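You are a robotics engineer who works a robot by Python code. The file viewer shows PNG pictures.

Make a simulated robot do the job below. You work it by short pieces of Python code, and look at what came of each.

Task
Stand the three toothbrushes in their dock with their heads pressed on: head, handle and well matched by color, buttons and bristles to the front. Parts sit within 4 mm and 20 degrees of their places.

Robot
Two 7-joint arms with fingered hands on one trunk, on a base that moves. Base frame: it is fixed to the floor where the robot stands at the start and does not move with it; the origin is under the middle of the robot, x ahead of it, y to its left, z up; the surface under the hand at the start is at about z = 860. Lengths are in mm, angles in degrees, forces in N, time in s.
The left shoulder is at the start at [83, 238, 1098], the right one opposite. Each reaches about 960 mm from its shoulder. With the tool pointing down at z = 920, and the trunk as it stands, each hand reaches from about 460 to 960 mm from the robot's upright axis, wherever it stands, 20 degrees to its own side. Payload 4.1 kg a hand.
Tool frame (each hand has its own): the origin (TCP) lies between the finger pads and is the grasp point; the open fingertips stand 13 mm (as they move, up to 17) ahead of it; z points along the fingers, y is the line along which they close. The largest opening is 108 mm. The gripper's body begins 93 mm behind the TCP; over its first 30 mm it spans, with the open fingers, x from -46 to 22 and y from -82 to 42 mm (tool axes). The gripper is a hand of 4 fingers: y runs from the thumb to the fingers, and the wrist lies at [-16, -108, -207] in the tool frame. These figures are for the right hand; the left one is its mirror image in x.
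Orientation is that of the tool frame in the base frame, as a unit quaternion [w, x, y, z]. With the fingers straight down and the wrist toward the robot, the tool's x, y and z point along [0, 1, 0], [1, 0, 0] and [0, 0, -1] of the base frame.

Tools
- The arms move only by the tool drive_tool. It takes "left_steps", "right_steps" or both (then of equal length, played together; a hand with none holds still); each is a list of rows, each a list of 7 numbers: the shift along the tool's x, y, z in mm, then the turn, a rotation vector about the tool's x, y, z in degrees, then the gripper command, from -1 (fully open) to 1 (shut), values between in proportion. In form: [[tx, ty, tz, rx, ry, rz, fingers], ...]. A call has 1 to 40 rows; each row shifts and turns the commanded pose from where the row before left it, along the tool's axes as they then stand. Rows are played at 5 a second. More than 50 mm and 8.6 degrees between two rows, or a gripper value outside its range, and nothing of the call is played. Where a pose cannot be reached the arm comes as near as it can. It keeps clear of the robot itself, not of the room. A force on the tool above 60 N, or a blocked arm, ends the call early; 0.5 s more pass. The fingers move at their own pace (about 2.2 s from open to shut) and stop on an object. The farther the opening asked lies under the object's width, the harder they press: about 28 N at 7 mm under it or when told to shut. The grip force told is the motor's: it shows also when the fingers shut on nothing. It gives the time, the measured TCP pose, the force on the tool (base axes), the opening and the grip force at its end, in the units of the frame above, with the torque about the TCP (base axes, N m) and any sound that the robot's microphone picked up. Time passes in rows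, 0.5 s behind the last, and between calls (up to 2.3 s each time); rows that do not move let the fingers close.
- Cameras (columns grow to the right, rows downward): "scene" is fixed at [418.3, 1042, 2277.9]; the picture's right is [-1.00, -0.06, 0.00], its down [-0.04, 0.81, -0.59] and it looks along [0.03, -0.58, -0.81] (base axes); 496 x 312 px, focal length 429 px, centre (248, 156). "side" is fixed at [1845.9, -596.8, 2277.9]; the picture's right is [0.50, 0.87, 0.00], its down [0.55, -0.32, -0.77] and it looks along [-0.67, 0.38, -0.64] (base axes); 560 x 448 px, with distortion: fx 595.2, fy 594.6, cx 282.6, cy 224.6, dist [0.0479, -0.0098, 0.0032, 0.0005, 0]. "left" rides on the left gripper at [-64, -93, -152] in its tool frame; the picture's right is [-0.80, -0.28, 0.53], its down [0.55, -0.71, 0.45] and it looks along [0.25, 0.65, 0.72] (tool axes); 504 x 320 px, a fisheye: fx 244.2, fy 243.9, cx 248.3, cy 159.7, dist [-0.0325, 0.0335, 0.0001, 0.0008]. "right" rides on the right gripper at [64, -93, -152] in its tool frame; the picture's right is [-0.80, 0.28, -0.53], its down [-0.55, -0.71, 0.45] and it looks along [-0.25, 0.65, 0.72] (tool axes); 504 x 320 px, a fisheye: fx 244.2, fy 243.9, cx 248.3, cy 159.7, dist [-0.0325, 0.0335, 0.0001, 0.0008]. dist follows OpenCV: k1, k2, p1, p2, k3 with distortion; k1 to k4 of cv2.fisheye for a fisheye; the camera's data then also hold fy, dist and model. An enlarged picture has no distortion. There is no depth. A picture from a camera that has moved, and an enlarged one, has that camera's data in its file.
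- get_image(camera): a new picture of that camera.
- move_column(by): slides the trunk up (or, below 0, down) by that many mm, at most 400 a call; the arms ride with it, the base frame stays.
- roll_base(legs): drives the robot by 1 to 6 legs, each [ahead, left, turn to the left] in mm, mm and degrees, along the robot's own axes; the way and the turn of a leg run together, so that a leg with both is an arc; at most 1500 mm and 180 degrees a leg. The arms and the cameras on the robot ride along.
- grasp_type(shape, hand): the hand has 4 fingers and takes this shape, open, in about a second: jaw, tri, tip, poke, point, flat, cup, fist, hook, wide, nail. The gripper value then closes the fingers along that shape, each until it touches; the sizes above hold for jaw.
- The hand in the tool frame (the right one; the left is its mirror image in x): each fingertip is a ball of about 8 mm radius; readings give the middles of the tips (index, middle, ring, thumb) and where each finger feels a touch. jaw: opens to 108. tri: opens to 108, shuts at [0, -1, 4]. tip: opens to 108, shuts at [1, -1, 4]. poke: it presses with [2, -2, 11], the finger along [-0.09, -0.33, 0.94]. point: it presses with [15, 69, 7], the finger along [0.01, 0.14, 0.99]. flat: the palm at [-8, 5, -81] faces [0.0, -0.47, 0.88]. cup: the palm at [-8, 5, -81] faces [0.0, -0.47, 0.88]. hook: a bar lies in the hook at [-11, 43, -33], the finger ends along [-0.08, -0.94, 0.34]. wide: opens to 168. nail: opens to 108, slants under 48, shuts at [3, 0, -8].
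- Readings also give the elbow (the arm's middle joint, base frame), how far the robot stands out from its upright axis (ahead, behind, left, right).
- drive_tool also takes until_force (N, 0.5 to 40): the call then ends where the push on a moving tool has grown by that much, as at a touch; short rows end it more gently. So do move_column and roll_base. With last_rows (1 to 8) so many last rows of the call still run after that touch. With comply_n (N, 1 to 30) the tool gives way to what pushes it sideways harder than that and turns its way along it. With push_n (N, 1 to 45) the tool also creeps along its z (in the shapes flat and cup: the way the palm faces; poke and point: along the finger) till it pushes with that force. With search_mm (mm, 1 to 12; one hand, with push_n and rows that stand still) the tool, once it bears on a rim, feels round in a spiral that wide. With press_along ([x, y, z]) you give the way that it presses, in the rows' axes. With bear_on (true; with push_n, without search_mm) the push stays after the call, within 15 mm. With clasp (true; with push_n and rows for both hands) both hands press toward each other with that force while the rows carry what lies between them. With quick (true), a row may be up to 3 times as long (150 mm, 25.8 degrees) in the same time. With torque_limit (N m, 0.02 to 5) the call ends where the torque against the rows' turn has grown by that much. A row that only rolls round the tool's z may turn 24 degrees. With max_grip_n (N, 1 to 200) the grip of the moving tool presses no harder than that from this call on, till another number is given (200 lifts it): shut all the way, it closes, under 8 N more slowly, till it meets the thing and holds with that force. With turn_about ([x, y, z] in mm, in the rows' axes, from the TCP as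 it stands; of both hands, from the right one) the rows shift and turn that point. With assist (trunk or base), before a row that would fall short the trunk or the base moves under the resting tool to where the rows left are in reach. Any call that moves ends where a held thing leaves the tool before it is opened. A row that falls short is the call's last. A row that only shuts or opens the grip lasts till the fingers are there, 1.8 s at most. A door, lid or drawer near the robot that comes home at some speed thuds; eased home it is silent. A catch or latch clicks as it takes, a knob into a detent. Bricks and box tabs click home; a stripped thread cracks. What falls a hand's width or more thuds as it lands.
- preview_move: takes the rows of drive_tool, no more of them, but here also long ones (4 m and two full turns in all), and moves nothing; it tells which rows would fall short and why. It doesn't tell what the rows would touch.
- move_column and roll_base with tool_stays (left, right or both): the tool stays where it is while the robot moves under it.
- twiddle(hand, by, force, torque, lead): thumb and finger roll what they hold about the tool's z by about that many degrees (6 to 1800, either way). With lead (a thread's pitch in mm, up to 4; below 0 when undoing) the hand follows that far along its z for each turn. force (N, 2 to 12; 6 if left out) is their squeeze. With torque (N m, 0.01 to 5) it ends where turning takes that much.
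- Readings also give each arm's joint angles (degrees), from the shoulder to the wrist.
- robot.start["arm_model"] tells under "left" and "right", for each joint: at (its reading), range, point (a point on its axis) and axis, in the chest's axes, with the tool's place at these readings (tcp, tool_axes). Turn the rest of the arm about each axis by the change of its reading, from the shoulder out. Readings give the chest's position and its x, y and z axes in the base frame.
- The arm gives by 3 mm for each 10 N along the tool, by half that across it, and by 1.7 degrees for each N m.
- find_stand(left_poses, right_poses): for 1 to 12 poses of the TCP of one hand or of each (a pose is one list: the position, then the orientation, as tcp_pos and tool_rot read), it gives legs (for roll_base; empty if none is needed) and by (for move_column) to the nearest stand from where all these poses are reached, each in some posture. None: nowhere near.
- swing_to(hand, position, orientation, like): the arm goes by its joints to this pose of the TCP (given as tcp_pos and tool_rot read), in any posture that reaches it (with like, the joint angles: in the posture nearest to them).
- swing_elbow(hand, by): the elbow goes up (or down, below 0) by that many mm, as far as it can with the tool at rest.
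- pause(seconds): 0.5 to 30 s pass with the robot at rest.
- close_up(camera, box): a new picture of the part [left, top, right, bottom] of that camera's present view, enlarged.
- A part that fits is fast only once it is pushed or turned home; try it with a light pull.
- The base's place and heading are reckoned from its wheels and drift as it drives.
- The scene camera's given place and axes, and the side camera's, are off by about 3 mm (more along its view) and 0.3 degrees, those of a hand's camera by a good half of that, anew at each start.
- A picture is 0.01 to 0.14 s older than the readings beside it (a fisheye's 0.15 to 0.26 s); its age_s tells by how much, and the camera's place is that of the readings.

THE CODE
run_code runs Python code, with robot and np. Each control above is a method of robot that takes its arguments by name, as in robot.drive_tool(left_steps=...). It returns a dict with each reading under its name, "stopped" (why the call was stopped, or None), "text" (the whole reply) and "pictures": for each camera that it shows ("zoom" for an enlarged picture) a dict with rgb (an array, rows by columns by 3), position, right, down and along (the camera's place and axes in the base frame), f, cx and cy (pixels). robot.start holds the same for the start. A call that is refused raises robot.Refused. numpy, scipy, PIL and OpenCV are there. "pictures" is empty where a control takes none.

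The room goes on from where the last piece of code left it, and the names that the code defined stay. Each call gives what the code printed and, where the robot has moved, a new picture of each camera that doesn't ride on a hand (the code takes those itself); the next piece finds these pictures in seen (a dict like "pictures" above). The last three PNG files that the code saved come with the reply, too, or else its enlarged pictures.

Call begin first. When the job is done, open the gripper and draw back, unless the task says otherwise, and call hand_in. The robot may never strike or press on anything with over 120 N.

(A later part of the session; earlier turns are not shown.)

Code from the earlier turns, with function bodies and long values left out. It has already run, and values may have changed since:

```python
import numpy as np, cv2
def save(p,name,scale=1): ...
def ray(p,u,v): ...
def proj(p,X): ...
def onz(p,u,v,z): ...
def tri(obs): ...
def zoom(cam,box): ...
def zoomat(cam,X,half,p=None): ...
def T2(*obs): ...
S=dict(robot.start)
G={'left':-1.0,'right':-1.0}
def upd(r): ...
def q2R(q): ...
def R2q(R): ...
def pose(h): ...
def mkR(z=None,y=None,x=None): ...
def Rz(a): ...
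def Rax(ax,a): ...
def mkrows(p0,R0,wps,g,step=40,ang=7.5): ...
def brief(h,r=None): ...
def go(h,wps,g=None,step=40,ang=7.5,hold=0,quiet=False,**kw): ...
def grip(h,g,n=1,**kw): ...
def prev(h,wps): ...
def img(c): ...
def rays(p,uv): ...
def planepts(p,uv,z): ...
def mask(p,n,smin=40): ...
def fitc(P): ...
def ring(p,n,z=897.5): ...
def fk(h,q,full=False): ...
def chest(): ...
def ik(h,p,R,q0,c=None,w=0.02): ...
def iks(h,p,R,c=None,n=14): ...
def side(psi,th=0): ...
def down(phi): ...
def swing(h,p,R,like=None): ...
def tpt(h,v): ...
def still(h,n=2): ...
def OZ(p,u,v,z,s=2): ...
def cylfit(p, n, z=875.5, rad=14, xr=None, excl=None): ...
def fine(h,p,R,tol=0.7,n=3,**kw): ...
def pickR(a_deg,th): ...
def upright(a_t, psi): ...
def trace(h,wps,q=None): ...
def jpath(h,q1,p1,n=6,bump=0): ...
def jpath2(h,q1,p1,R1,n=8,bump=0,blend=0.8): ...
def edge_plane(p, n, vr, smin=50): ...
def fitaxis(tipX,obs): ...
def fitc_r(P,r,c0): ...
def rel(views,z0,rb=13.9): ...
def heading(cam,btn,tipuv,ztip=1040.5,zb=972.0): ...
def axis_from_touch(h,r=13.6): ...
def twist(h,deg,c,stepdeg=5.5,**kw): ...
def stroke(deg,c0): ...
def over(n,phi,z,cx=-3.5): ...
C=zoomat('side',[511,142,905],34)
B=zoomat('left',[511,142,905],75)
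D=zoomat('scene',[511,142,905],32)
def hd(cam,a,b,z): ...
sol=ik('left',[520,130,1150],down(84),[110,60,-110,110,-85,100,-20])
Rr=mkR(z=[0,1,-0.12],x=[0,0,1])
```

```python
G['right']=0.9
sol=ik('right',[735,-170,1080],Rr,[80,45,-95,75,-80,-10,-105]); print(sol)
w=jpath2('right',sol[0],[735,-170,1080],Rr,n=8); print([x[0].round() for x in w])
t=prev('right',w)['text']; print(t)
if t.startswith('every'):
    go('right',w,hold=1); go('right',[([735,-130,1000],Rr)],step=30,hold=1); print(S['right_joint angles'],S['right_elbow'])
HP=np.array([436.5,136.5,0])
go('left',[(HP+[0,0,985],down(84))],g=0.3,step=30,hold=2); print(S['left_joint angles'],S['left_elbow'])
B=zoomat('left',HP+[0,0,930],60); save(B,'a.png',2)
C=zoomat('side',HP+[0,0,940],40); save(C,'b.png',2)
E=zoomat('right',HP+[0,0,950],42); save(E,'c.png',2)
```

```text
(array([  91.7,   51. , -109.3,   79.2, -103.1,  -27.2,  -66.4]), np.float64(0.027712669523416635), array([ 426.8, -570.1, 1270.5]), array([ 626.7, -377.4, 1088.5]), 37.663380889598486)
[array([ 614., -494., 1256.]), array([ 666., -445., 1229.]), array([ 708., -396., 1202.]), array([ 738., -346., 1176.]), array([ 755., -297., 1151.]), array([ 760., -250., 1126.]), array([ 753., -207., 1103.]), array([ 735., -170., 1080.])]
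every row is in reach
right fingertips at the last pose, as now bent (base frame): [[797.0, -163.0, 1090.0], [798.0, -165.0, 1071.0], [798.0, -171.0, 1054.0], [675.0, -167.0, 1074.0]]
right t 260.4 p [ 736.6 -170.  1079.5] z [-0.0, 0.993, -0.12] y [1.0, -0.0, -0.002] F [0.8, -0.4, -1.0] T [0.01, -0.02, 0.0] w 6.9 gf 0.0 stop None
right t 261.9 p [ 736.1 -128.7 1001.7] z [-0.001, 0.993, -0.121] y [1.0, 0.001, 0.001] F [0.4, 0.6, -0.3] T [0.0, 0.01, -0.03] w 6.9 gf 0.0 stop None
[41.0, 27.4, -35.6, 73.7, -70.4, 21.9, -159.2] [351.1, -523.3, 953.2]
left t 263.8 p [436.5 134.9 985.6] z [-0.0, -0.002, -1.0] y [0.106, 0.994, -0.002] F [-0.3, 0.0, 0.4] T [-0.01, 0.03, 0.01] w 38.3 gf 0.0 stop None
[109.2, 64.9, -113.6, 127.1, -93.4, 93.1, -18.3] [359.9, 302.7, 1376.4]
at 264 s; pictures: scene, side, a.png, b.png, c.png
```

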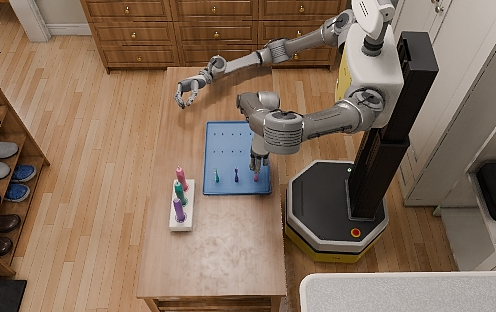

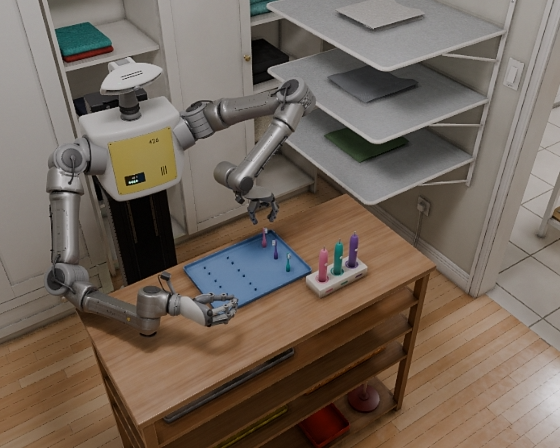

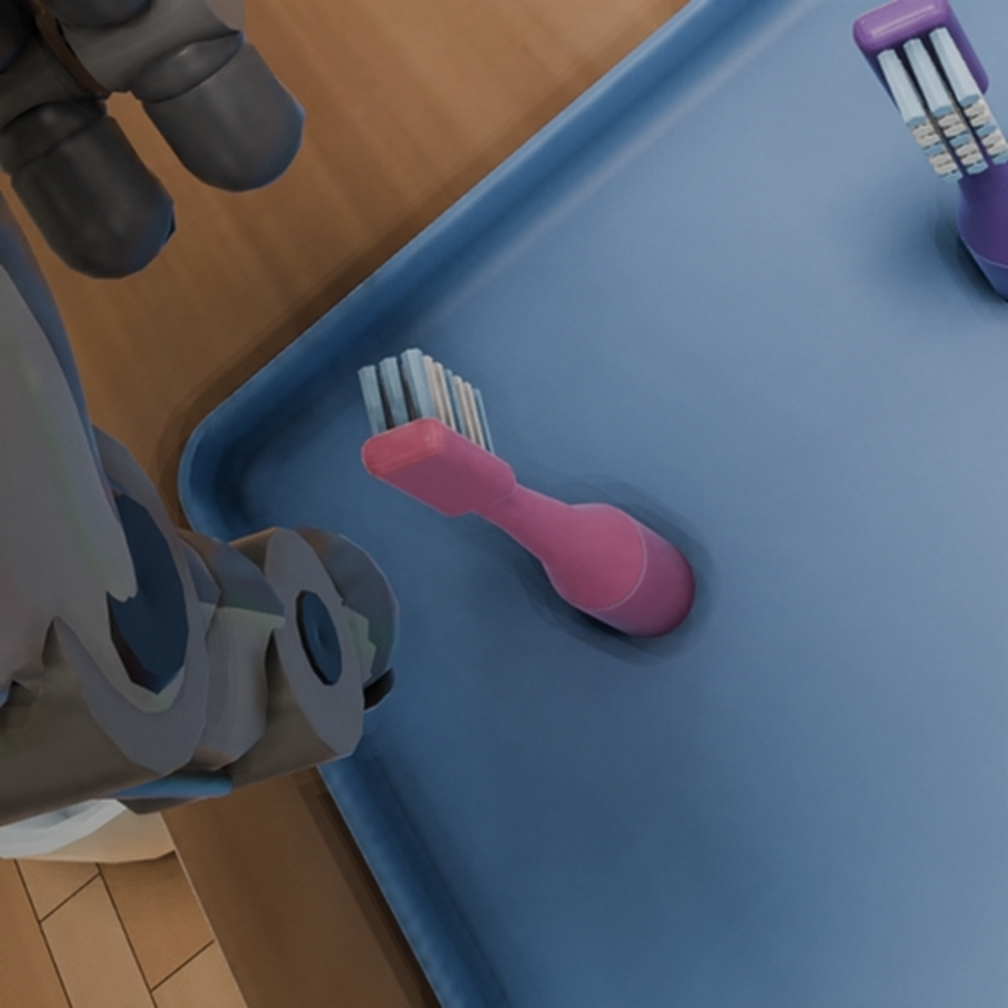

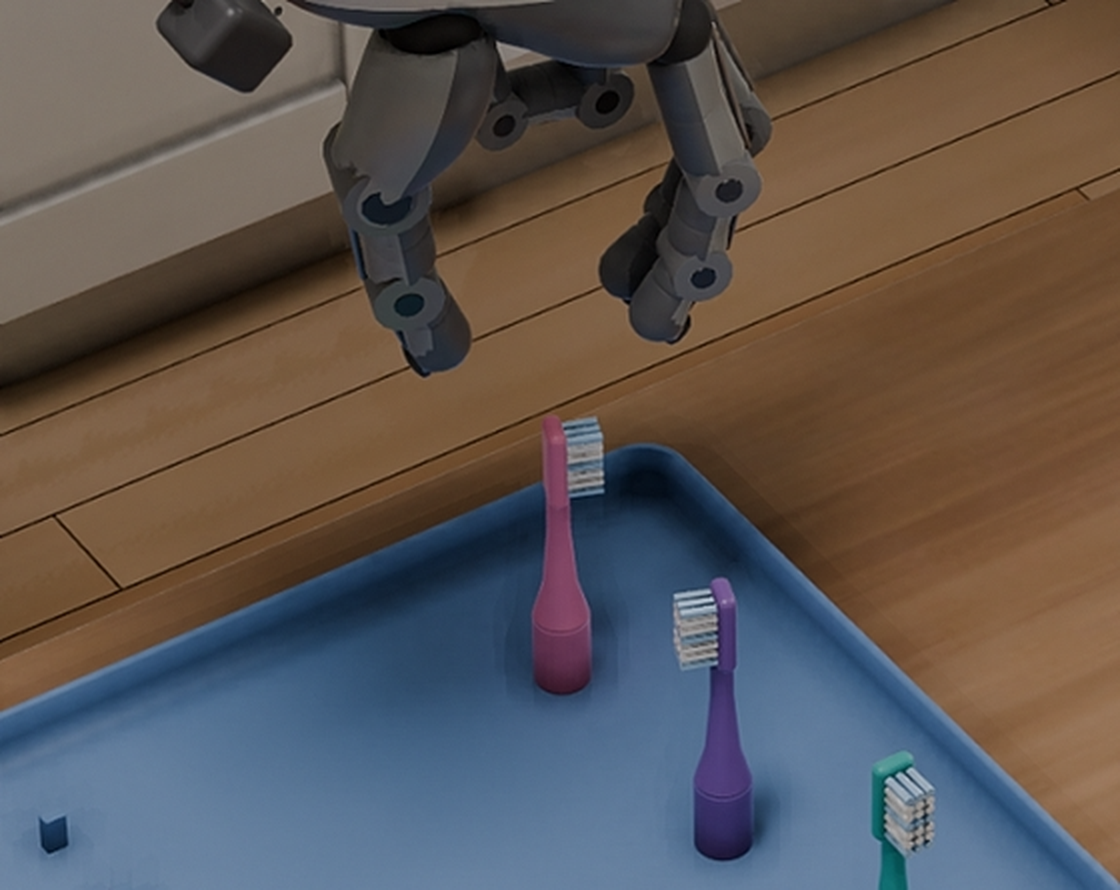

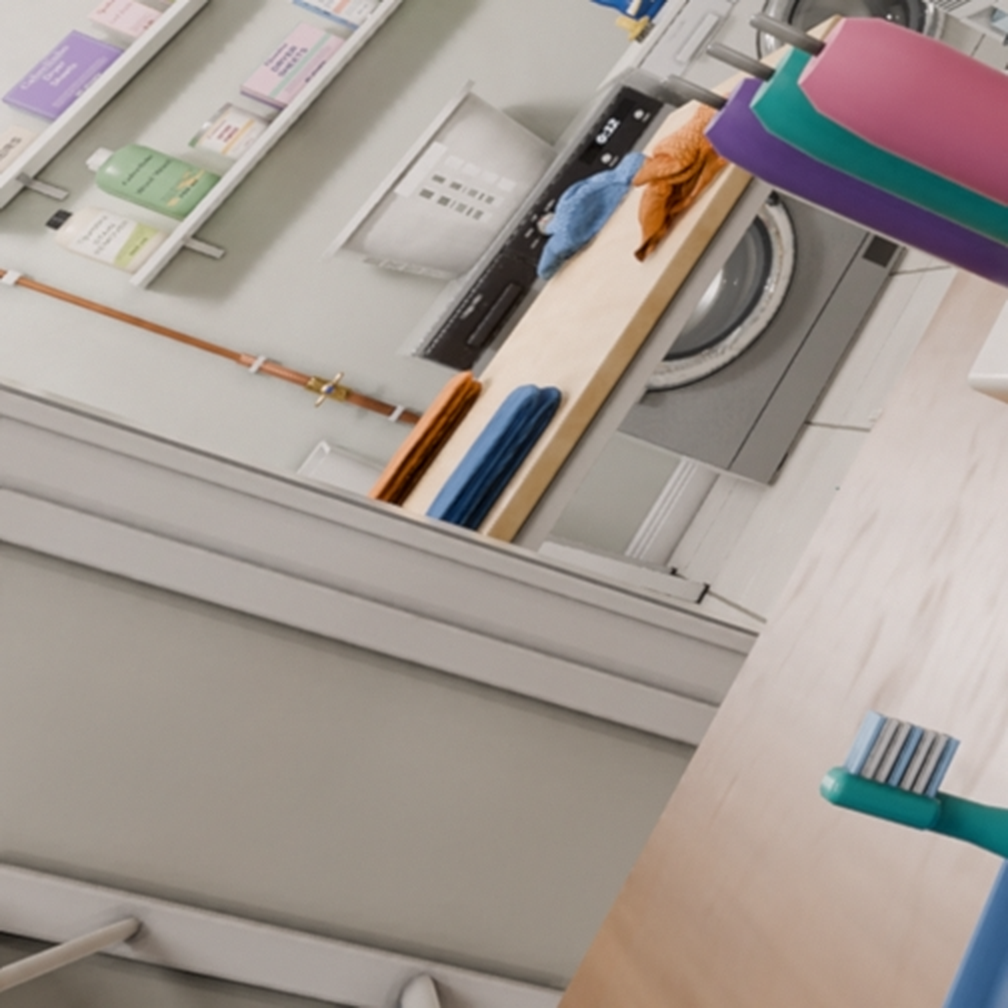

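```python
r=upd(robot.swing_elbow(hand='right',by=150)); print(S['right_joint angles'],S['right_elbow'])
print('top',OZ(B,402,446,946),'seam',fitc_r(planepts(B,np.array([(590,610),(625,598),(644,565),(638,525)])/2,883.3),7.5,[436,136]),'foot',fitc_r(planepts(B,np.array([(650,637),(683,622),(695,590),(688,562)])/2,862.5),7.5,[436,136]))
print(hd(B,(400,423),(389,360),944))
R=down(84)
P=np.array([436.3,137.3,880.0])-R@np.array([0,-1.5,0])
go('left',[(P+[0,0,95],R)],g=0.16,hold=2)
r=go('left',[(P+[0,0,35],R)],step=6,hold=2,until_force=2)
B=zoomat('left',HP+[0,0,895],70); save(B,'a.png',2)
C=zoomat('side',HP+[0,0,920],35); save(C,'b.png',2)
D=zoomat('scene',HP+[0,0,920],35); save(D,'c.png',2)
```

```text
[44.4, 32.5, -47.2, 75.7, -51.0, 13.6, -170.3] [362.8, -541.5, 983.0]
top [434.5 136.1 946. ] seam (array([434.4, 137.3]), np.float64(0.0924346171350079)) foot (array([434.3, 137.1]), np.float64(0.09698320040216314))
(71.3, 8.1)
left t 265.5 p [434.6 138.8 972.9] z [-0.0, -0.002, -1.0] y [0.106, 0.994, -0.002] F [-0.1, 0.3, 0.0] T [-0.03, 0.02, 0.0] w 45.3 gf 0.1 stop None
left t 268.4 p [438.  139.8 915.7] z [-0.002, -0.002, -1.0] y [0.106, 0.994, -0.002] F [0.1, -0.2, 0.1] T [-0.01, 0.02, -0.02] w 45.5 gf 0.0 stop None
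at 268 s; pictures: scene, side, a.png, b.png, c.png
```

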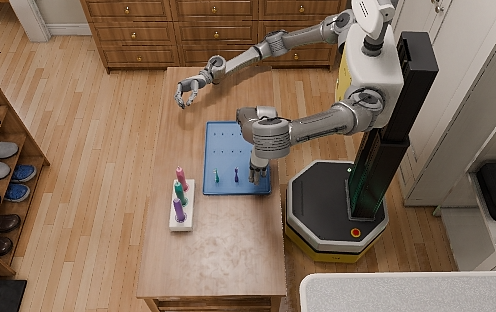

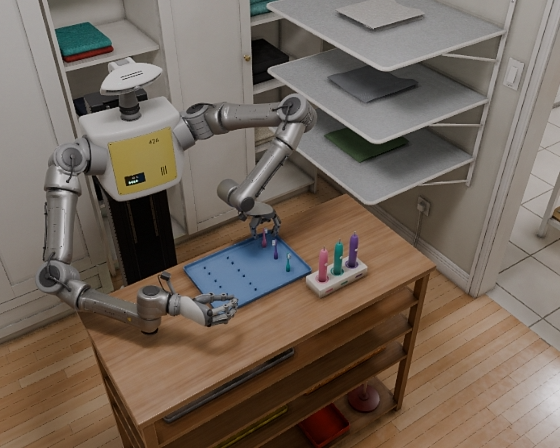

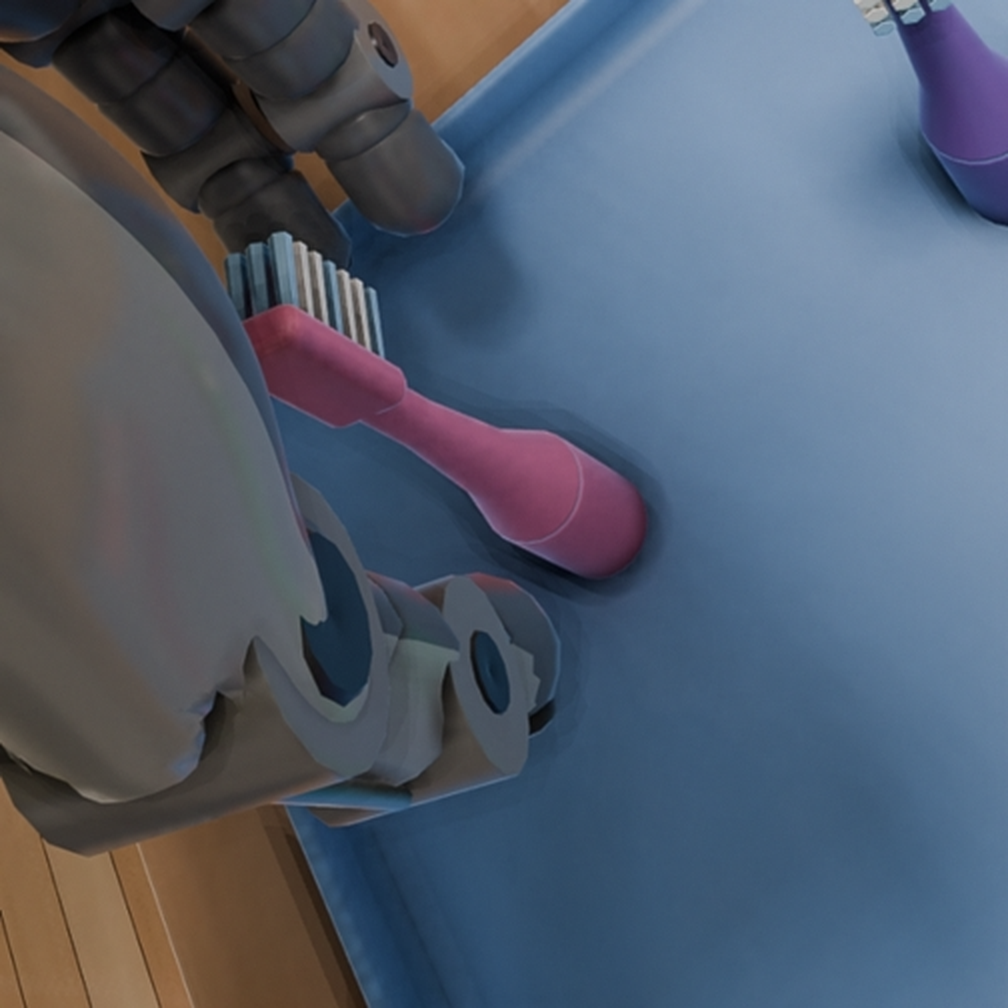

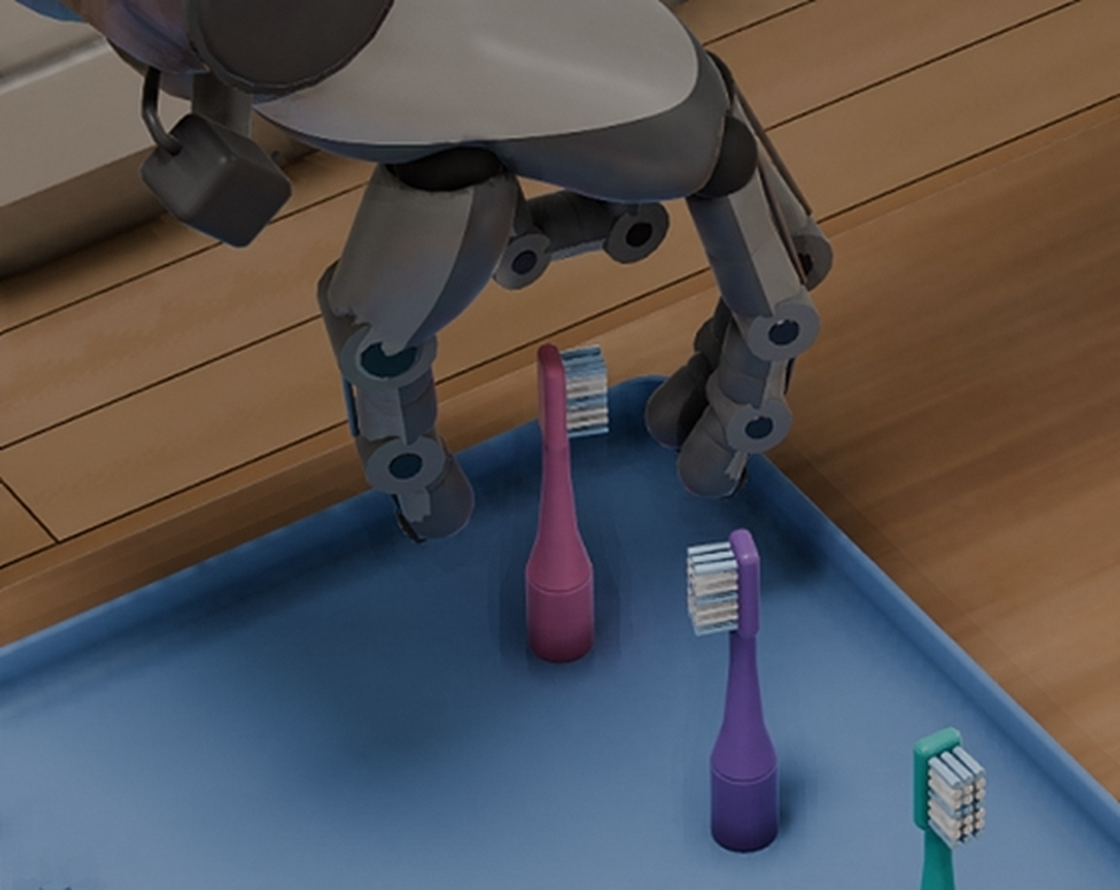

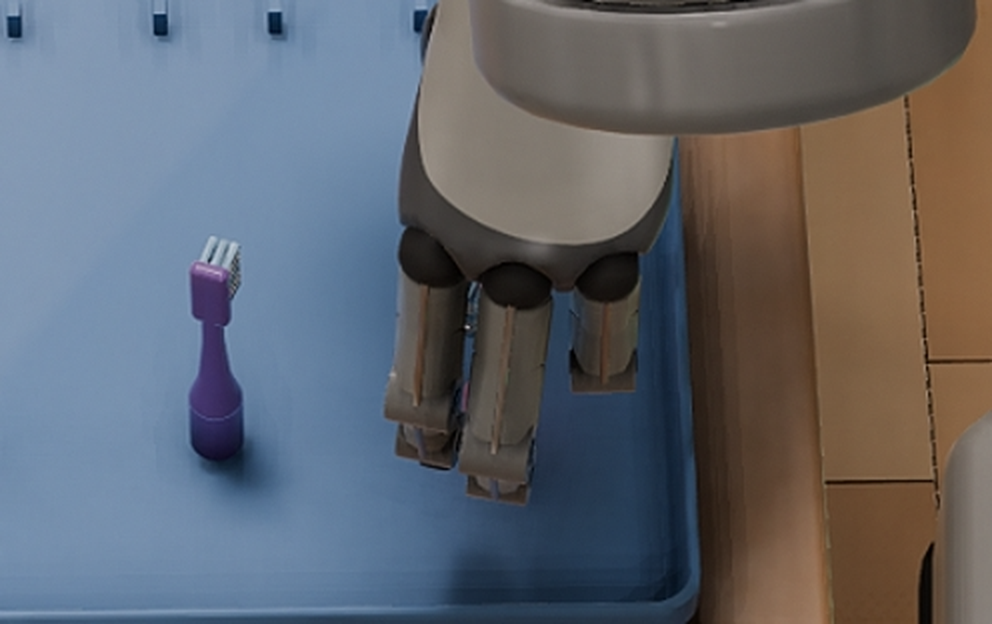

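```python
def intool(h,X):
    p,R=pose(h); return R.T@(np.array(X)-p)
c1=fitc_r(planepts(B,np.array([(520,544),(558,530),(581,490),(572,449)])/2,883.3),7.5,[436,136]); c2=fitc_r(planepts(B,np.array([(595,579),(632,563),(647,525),(640,495)])/2,862.5),7.5,[436,136]); print(c1,c2,intool('left',[*c1[0],883.3]))
print(proj(D,[436.1,136.1,946])*2,proj(D,[436.1,136.1,883])*2, OZ(D,460,440,915), tpt('left',[0,40,-8]))
R=down(84)
P=np.array([*c1[0],880.3])-R@np.array([0.3,-1.5,0]); print(P)
go('left',[(P+[0,0,22],R)],g=0.4,step=6,hold=2,until_force=2)
r=go('left',[(P,R)],step=4,hold=2,until_force=2)
B=zoomat('left',tpt('left',[0,0,0]),50); save(B,'a.png',2)
C=zoomat('side',HP+[0,0,910],30); save(C,'b.png',2)
```

```text
(array([437. , 137.4]), np.float64(0.07729322004848385)) (array([437. , 137.2]), np.float64(0.049044993534204405)) [ 0.6 -2.4 32.4]
[[499.7 256.3]] [[495.9 385.9]] [444.4 174.6 915. ] [442.2 179.6 923.6]
[437.5 138.8 880.3]
left t 269.7 p [438.6 138.5 901.8] z [0.006, 0.006, -1.0] y [0.104, 0.995, 0.006] F [-0.8, 0.0, -0.3] T [0.06, -0.02, -0.01] w 33.3 gf 0.1 stop None
left t 271.5 p [437.8 139.1 881.2] z [-0.004, -0.006, -1.0] y [0.102, 0.995, -0.006] F [-0.2, 0.6, 0.0] T [-0.02, -0.01, -0.02] w 33.3 gf 0.0 stop None
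at 272 s; pictures: scene, side, a.png, b.png
```

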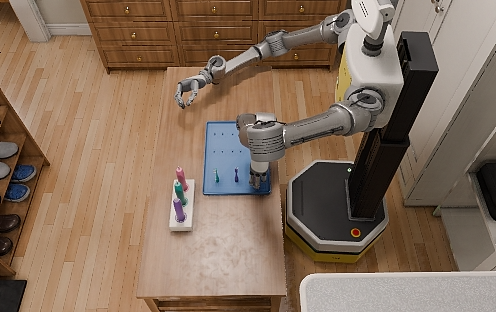

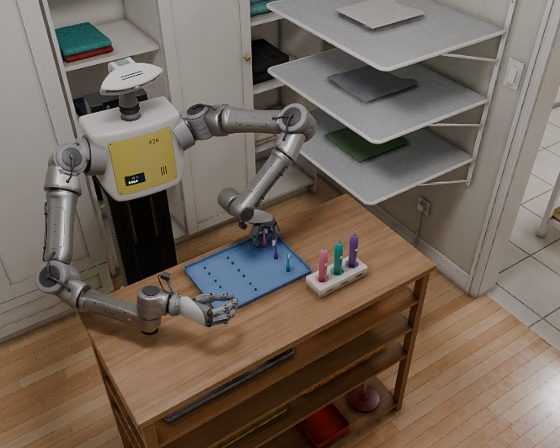

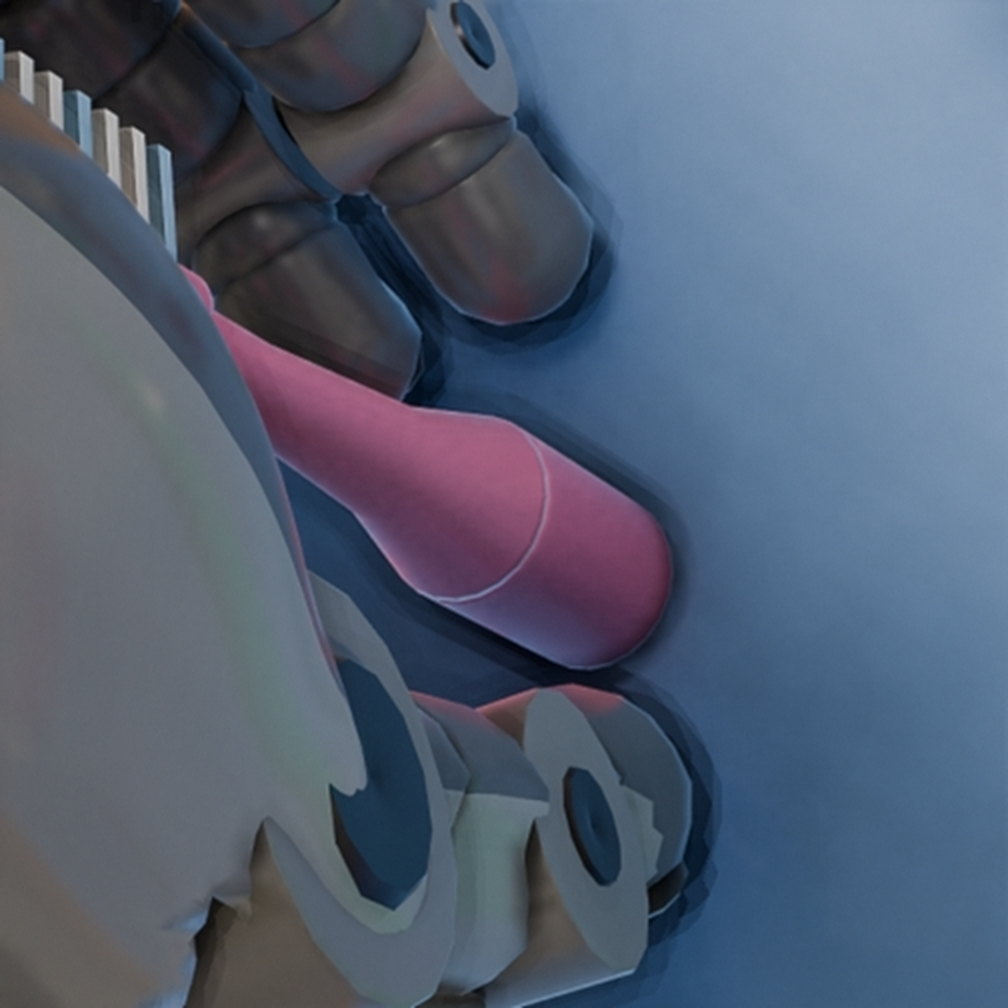

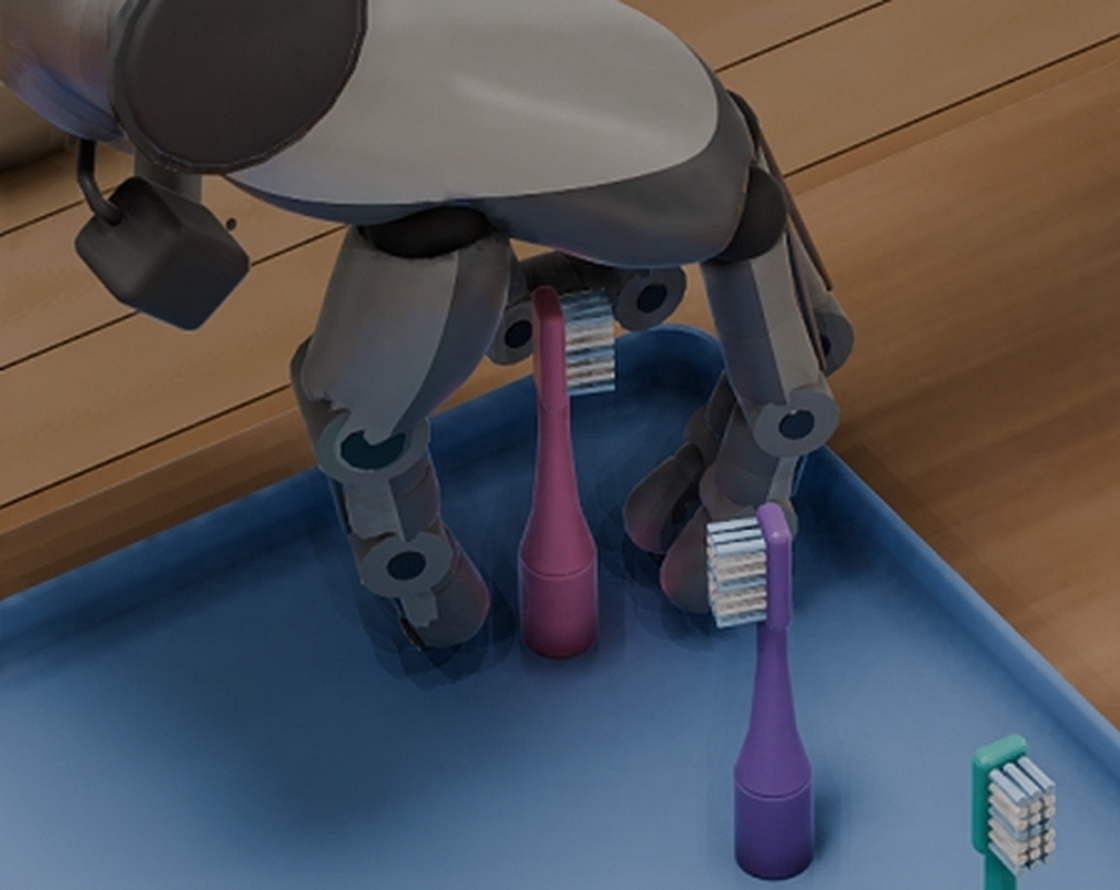

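```python
grip('left',0.58,n=2); print(S['left_fingertips'],S.get('left_touch'))
B0=zoomat('left',tpt('left',[0,0,0]),50); save(B0,'c.png',2)
grip('left',1.0,n=1,max_grip_n=6); still('left',4); brief('left'); print(S['left_fingertips'],S.get('left_touch'))
B=zoomat('left',tpt('left',[0,0,0]),50); save(B,'a.png',2)
C=zoomat('side',HP+[0,0,910],30); save(C,'b.png',2)
```

```text
left t 272.7 p [437.8 139.2 881.3] z [-0.004, -0.006, -1.0] y [0.104, 0.995, -0.006] F [0.5, -0.6, -0.9] T [-0.03, 0.0, 0.05] w 20.2 gf 0.1 stop None
[[-9.2, 18.5, 4.5], [9.1, 18.9, 3.8], [27.2, -7.5, -59.3], [0.8, -20.3, 3.5]] [[-8.2, 13.4, 4.7], [4.8, 10.7, 2.9], None, [-1.1, -14.6, 3.7]]
left t 274.0 p [437.8 139.3 881.3] z [-0.004, -0.006, -1.0] y [0.102, 0.995, -0.006] F [-0.1, 0.1, 0.1] T [0.0, -0.03, 0.03] w 7.9 gf 3.4 stop None
left t 275.0 p [437.8 139.1 881.4] z [-0.004, -0.006, -1.0] y [0.104, 0.995, -0.006] F [0.5, -0.8, -0.2] T [-0.02, -0.01, 0.01] w 3.8 gf 4.2 stop None
[[-9.8, 8.1, 4.5], [8.5, 6.9, 4.6], [26.8, -7.5, -66.8], [-0.2, -15.5, 3.9]] [[-5.7, 4.1, 5.1], [4.3, 2.2, 4.2], None, [1.5, -9.7, 4.2]]
at 275 s; pictures: scene, side, c.png, a.png, b.png
```

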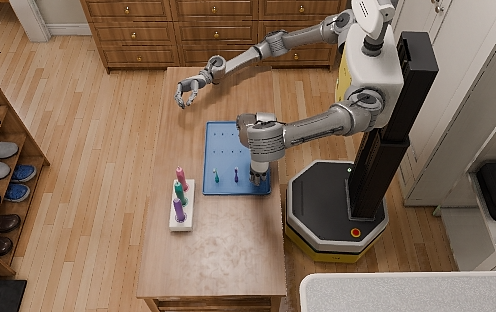

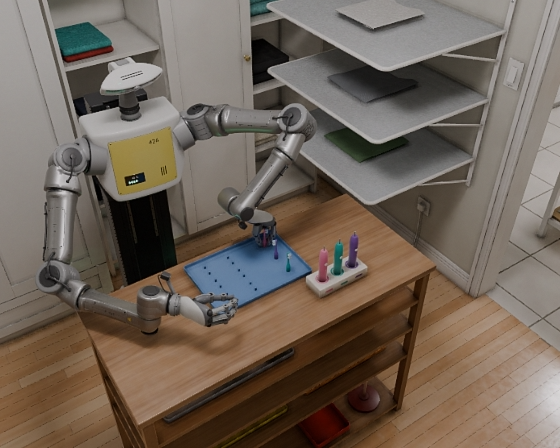

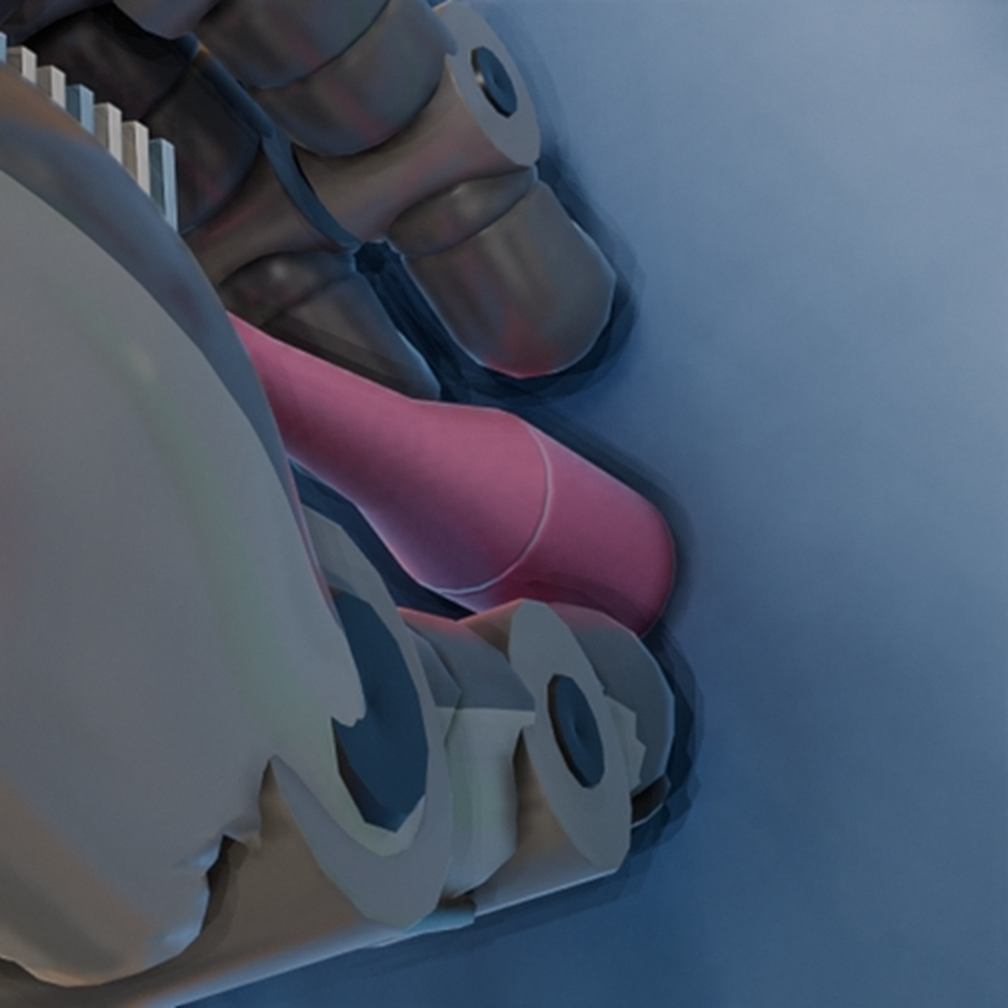

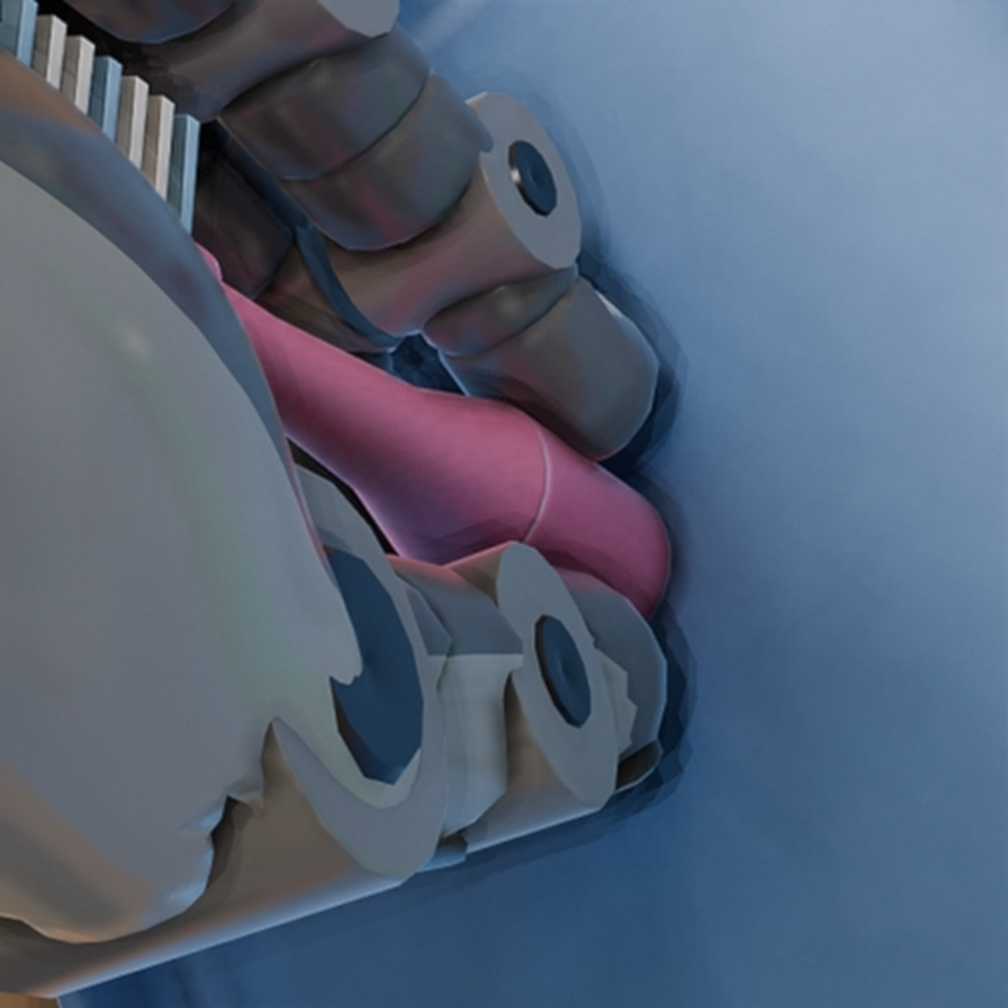

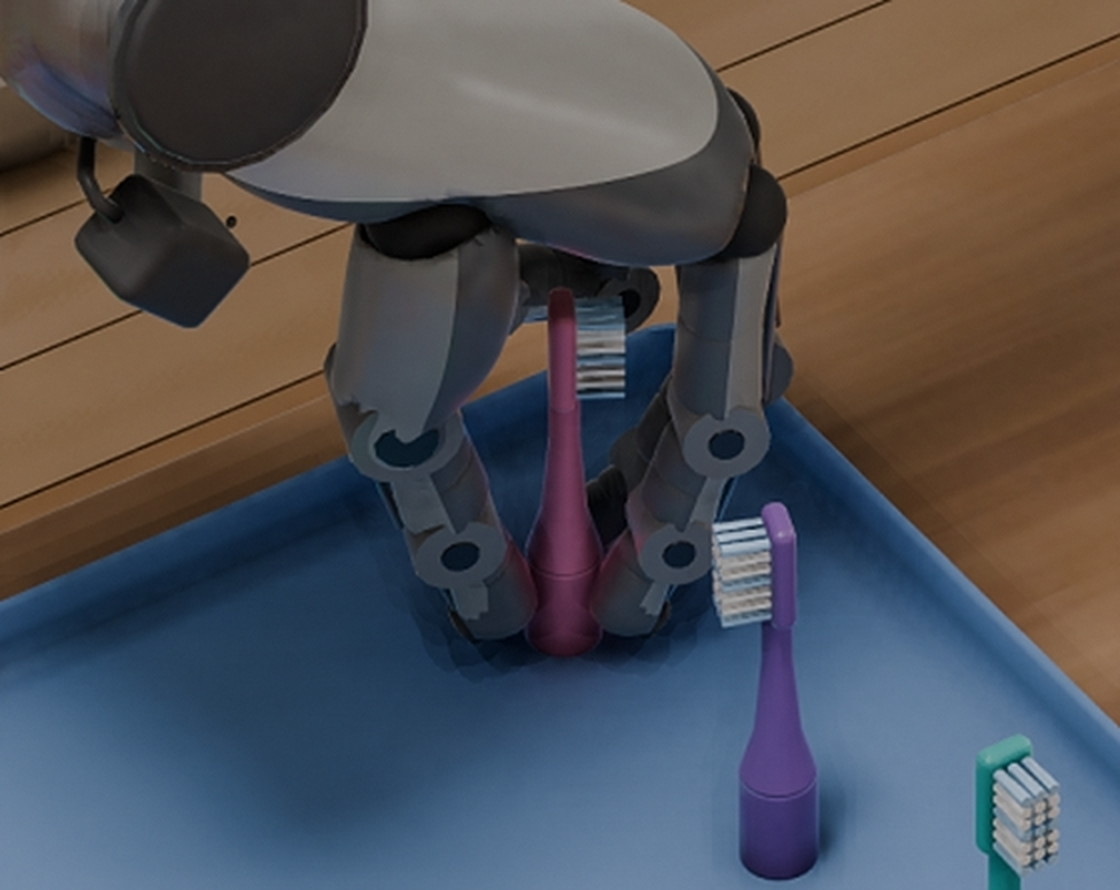

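```python
def upd(r):
    for k in ('left_touch','right_touch','left_mean force','right_mean force'): S.pop(k,None)
    for k,v in r.items():
        if k!='pictures': S[k]=v
    snd=[l for l in r['text'].split('\n') if any(w in l.lower() for w in ('sound','click','thud','snap','heard'))]
    if snd: print('SOUND',snd)
    return r
grip('left',1.0,n=3,max_grip_n=14); print(S['left_fingertips'],S.get('left_touch'))
p,R=pose('left')
go('left',[(p+[0,0,20],R)],step=7,quiet=True)
go('left',[(p+[0,0,130],R)],step=25,hold=1)
w=[([560,150,1110],down(60)),([708,207,1110],down(20))]
trace('left',w); t=prev('left',w)['text']; print(t)
if t.startswith('every'): go('left',w,step=25,ang=6,hold=2); print(S['left_joint angles'],S['left_elbow'])
w=[([715,20,1005],Rr)]
t=prev('right',w)['text']; print(t)
if t.startswith('every'): go('right',w,step=30,hold=2); print(S['right_joint angles'],S['right_elbow'])
B=zoomat('left',tpt('left',[0,0,10]),70); save(B,'a.png',2)
C=zoomat('side',[706,207,1090],40); save(C,'b.png',2)
E=zoomat('right',[706,207,1095],55); save(E,'c.png',2)
```

```text
left t 276.1 p [437.7 139.3 881.5] z [-0.004, -0.006, -1.0] y [0.102, 0.995, -0.006] F [0.4, -0.1, 1.0] T [0.01, -0.04, -0.01] w 3.2 gf 9.7 stop None
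[[-10.9, 7.2, 5.3], [9.5, 6.5, 3.4], [27.2, -4.3, -71.0], [0.3, -13.9, 2.7]] [[-7.2, 2.8, 4.7], [4.9, 1.5, 4.8], None, [0.3, -7.5, 2.7]]
left t 278.9 p [ 438.4  140.1 1012.2] z [-0.004, -0.006, -1.0] y [0.102, 0.995, -0.006] F [-0.1, 0.0, 0.3] T [-0.04, 0.01, 0.01] w 2.6 gf 10.1 stop None
   ['left_touch: [[-5.8, 3.7, 5.7], [4.5, 1.3, 3.8], -, [0.1, -7.6, 4.0]]']
   [ 117.   70. -112.  118.  -94.   94.  -45.] 0.0 [ 321.  319. 1407.] [ 451.   48. 1268.]
   [ 120.   72. -110.  109.  -96.   90.  -66.] 0.0 [ 309.  322. 1418.] [ 492.   64. 1317.]
   [ 116.   74. -109.   99. -100.   75.  -93.] 0.0 [ 305.  339. 1400.] [ 541.  121. 1317.]
   [ 108.   74. -105.   84.  -94.   59. -125.] 0.0 [ 316.  347. 1371.] [ 601.  185. 1317.]
every row is in reach
left fingertips at the last pose, as now bent (base frame): [[720.0, 197.0, 1106.0], [710.0, 214.0, 1107.0], [694.0, 227.0, 1182.0], [695.0, 199.0, 1108.0]]
left t 283.3 p [ 708.5  203.9 1112. ] z [0.006, -0.002, -1.0] y [0.94, 0.341, 0.005] F [0.2, -0.3, 0.3] T [0.01, 0.02, -0.03] w 2.4 gf 9.9 stop None
   ['left_touch: [[-7.2, 4.4, 4.8], [4.6, 2.0, 3.8], -, [0.5, -8.2, 3.9]]']
[109.4, 74.7, -106.1, 85.3, -94.8, 59.1, -124.0] [311.6, 347.8, 1375.6]
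every row is in reach
right fingertips at the last pose, as now bent (base frame): [[723.0, 27.0, 1012.0], [724.0, 24.0, 995.0], [725.0, 18.0, 978.0], [702.0, 25.0, 1006.0]]
right t 286.2 p [ 712.9   19.5 1005.8] z [0.001, 0.993, -0.119] y [1.0, -0.001, 0.005] F [0.6, -0.2, 0.4] T [-0.01, -0.01, -0.03] w 6.9 gf 0.0 stop None
   ['left_touch: [[-6.6, 2.9, 3.4], [5.2, 0.8, 3.3], -, [0.3, -8.6, 3.2]]']
[56.1, 23.5, -61.8, 71.4, -69.6, -1.0, -144.5] [415.5, -464.2, 1016.3]
at 286 s; pictures: scene, side, a.png, b.png, c.png
```

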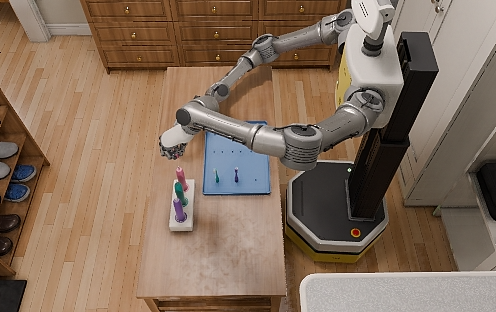

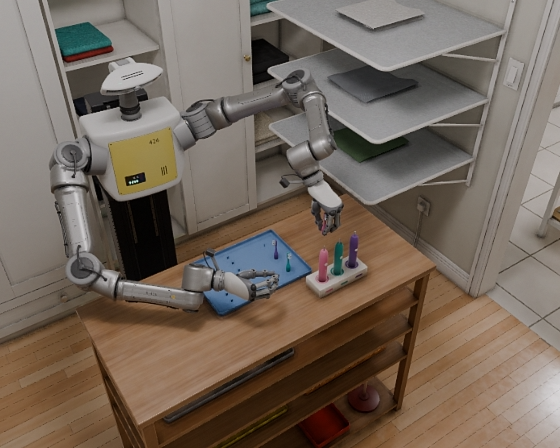

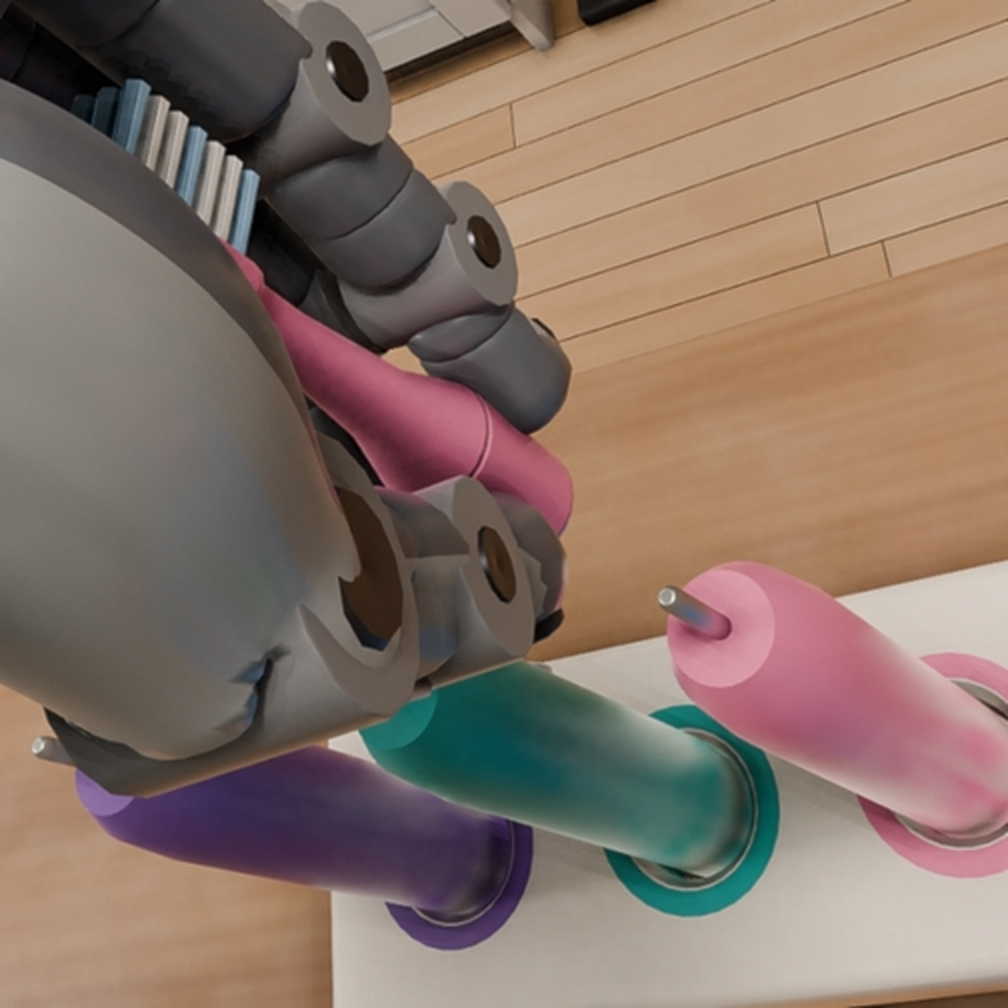

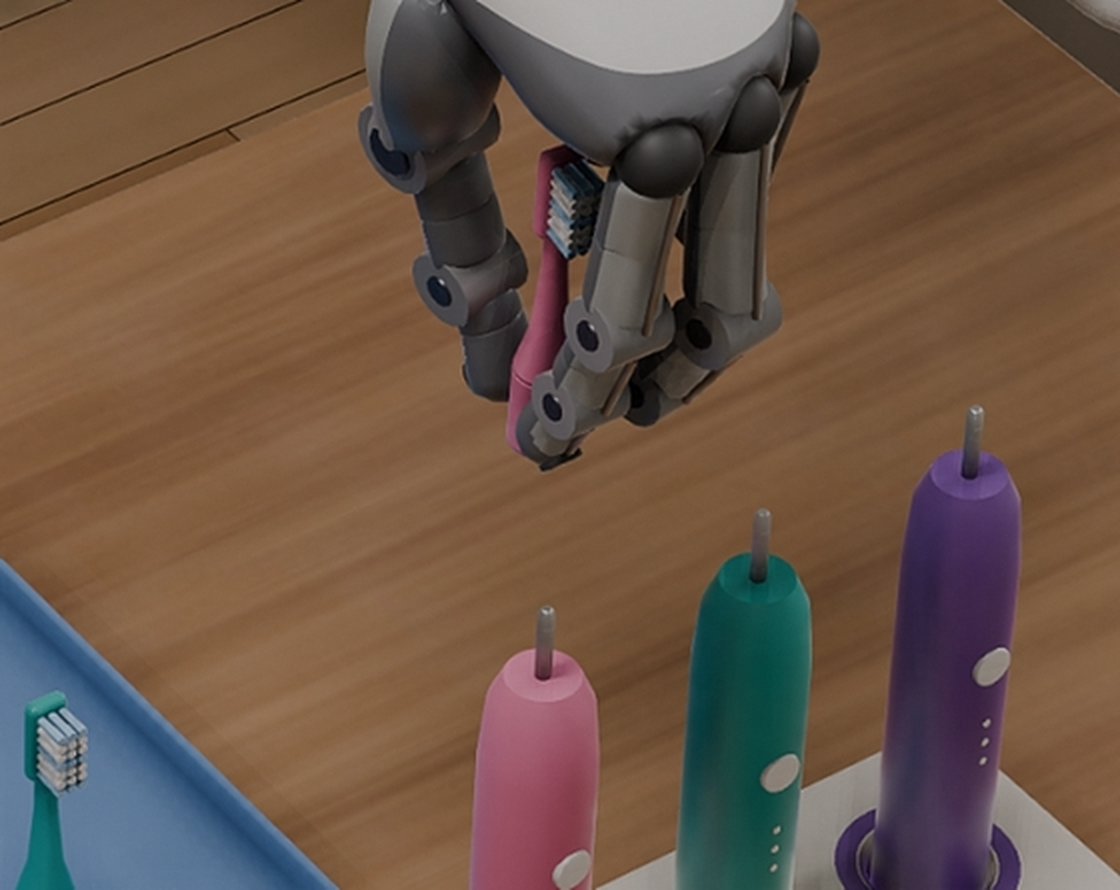

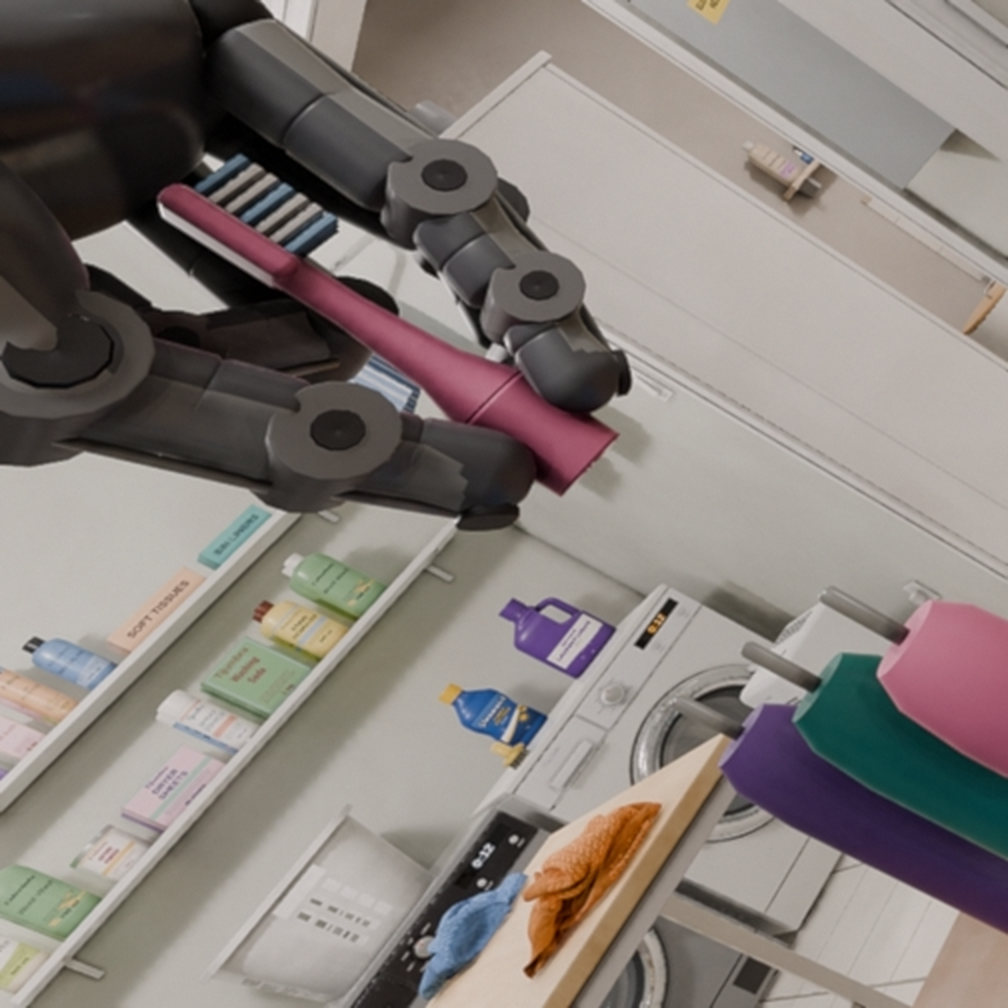

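```python
def level(p,X,mm,size=504):
    # re-project a pinhole picture to an upright view of X spanning mm
    o=np.array(p['position']); al=np.array(X,float)-o; dist=np.linalg.norm(al); al/=dist
    rt=np.cross(al,[0,0,1.]); rt/=np.linalg.norm(rt); dn=np.cross(al,rt); f=size*dist/mm
    q=dict(position=o,right=rt,down=dn,along=al,f=f,cx=size/2,cy=size/2)
    K1=np.array([[p['f'],0,p['cx']],[0,p.get('fy',p['f']),p['cy']],[0,0,1]]); K2=np.array([[f,0,size/2],[0,f,size/2],[0,0,1]])
    Hm=K2@np.stack([rt,dn,al])@np.linalg.inv(np.stack([p['right'],p['down'],p['along']]))@np.linalg.inv(K1)
    q['rgb']=cv2.warpPerspective(np.ascontiguousarray(p['rgb']),Hm,(size,size),flags=cv2.INTER_CUBIC); return q
def rview(X,mm=130,half=55): return level(zoomat('right',X,half),X,mm)
go('left',[([708.5,207,1073],down(20))],step=10,hold=2)
E=rview([706,207,1080]); save(E,'c.png',2)
B=zoomat('left',tpt('left',[0,0,15]),45); save(B,'a.png',2)
C=zoomat('side',[706,207,1080],25); save(C,'b.png',2)
print(E['position'],B['position'])
```

```text
left t 287.9 p [ 709.   209.2 1072.2] z [0.002, 0.006, -1.0] y [0.94, 0.341, 0.004] F [0.0, -0.1, 0.0] T [0.0, 0.03, -0.01] w 3.7 gf 9.5 stop None
   ['left_touch: [[-6.7, 3.6, 3.7], [4.8, 1.1, 3.8], -, [0.4, -8.5, 2.9]]']
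[ 619.  -123.6 1086.9] [ 642.2  115.  1224.5]
at 288 s; pictures: scene, side, c.png, a.png, b.png
```

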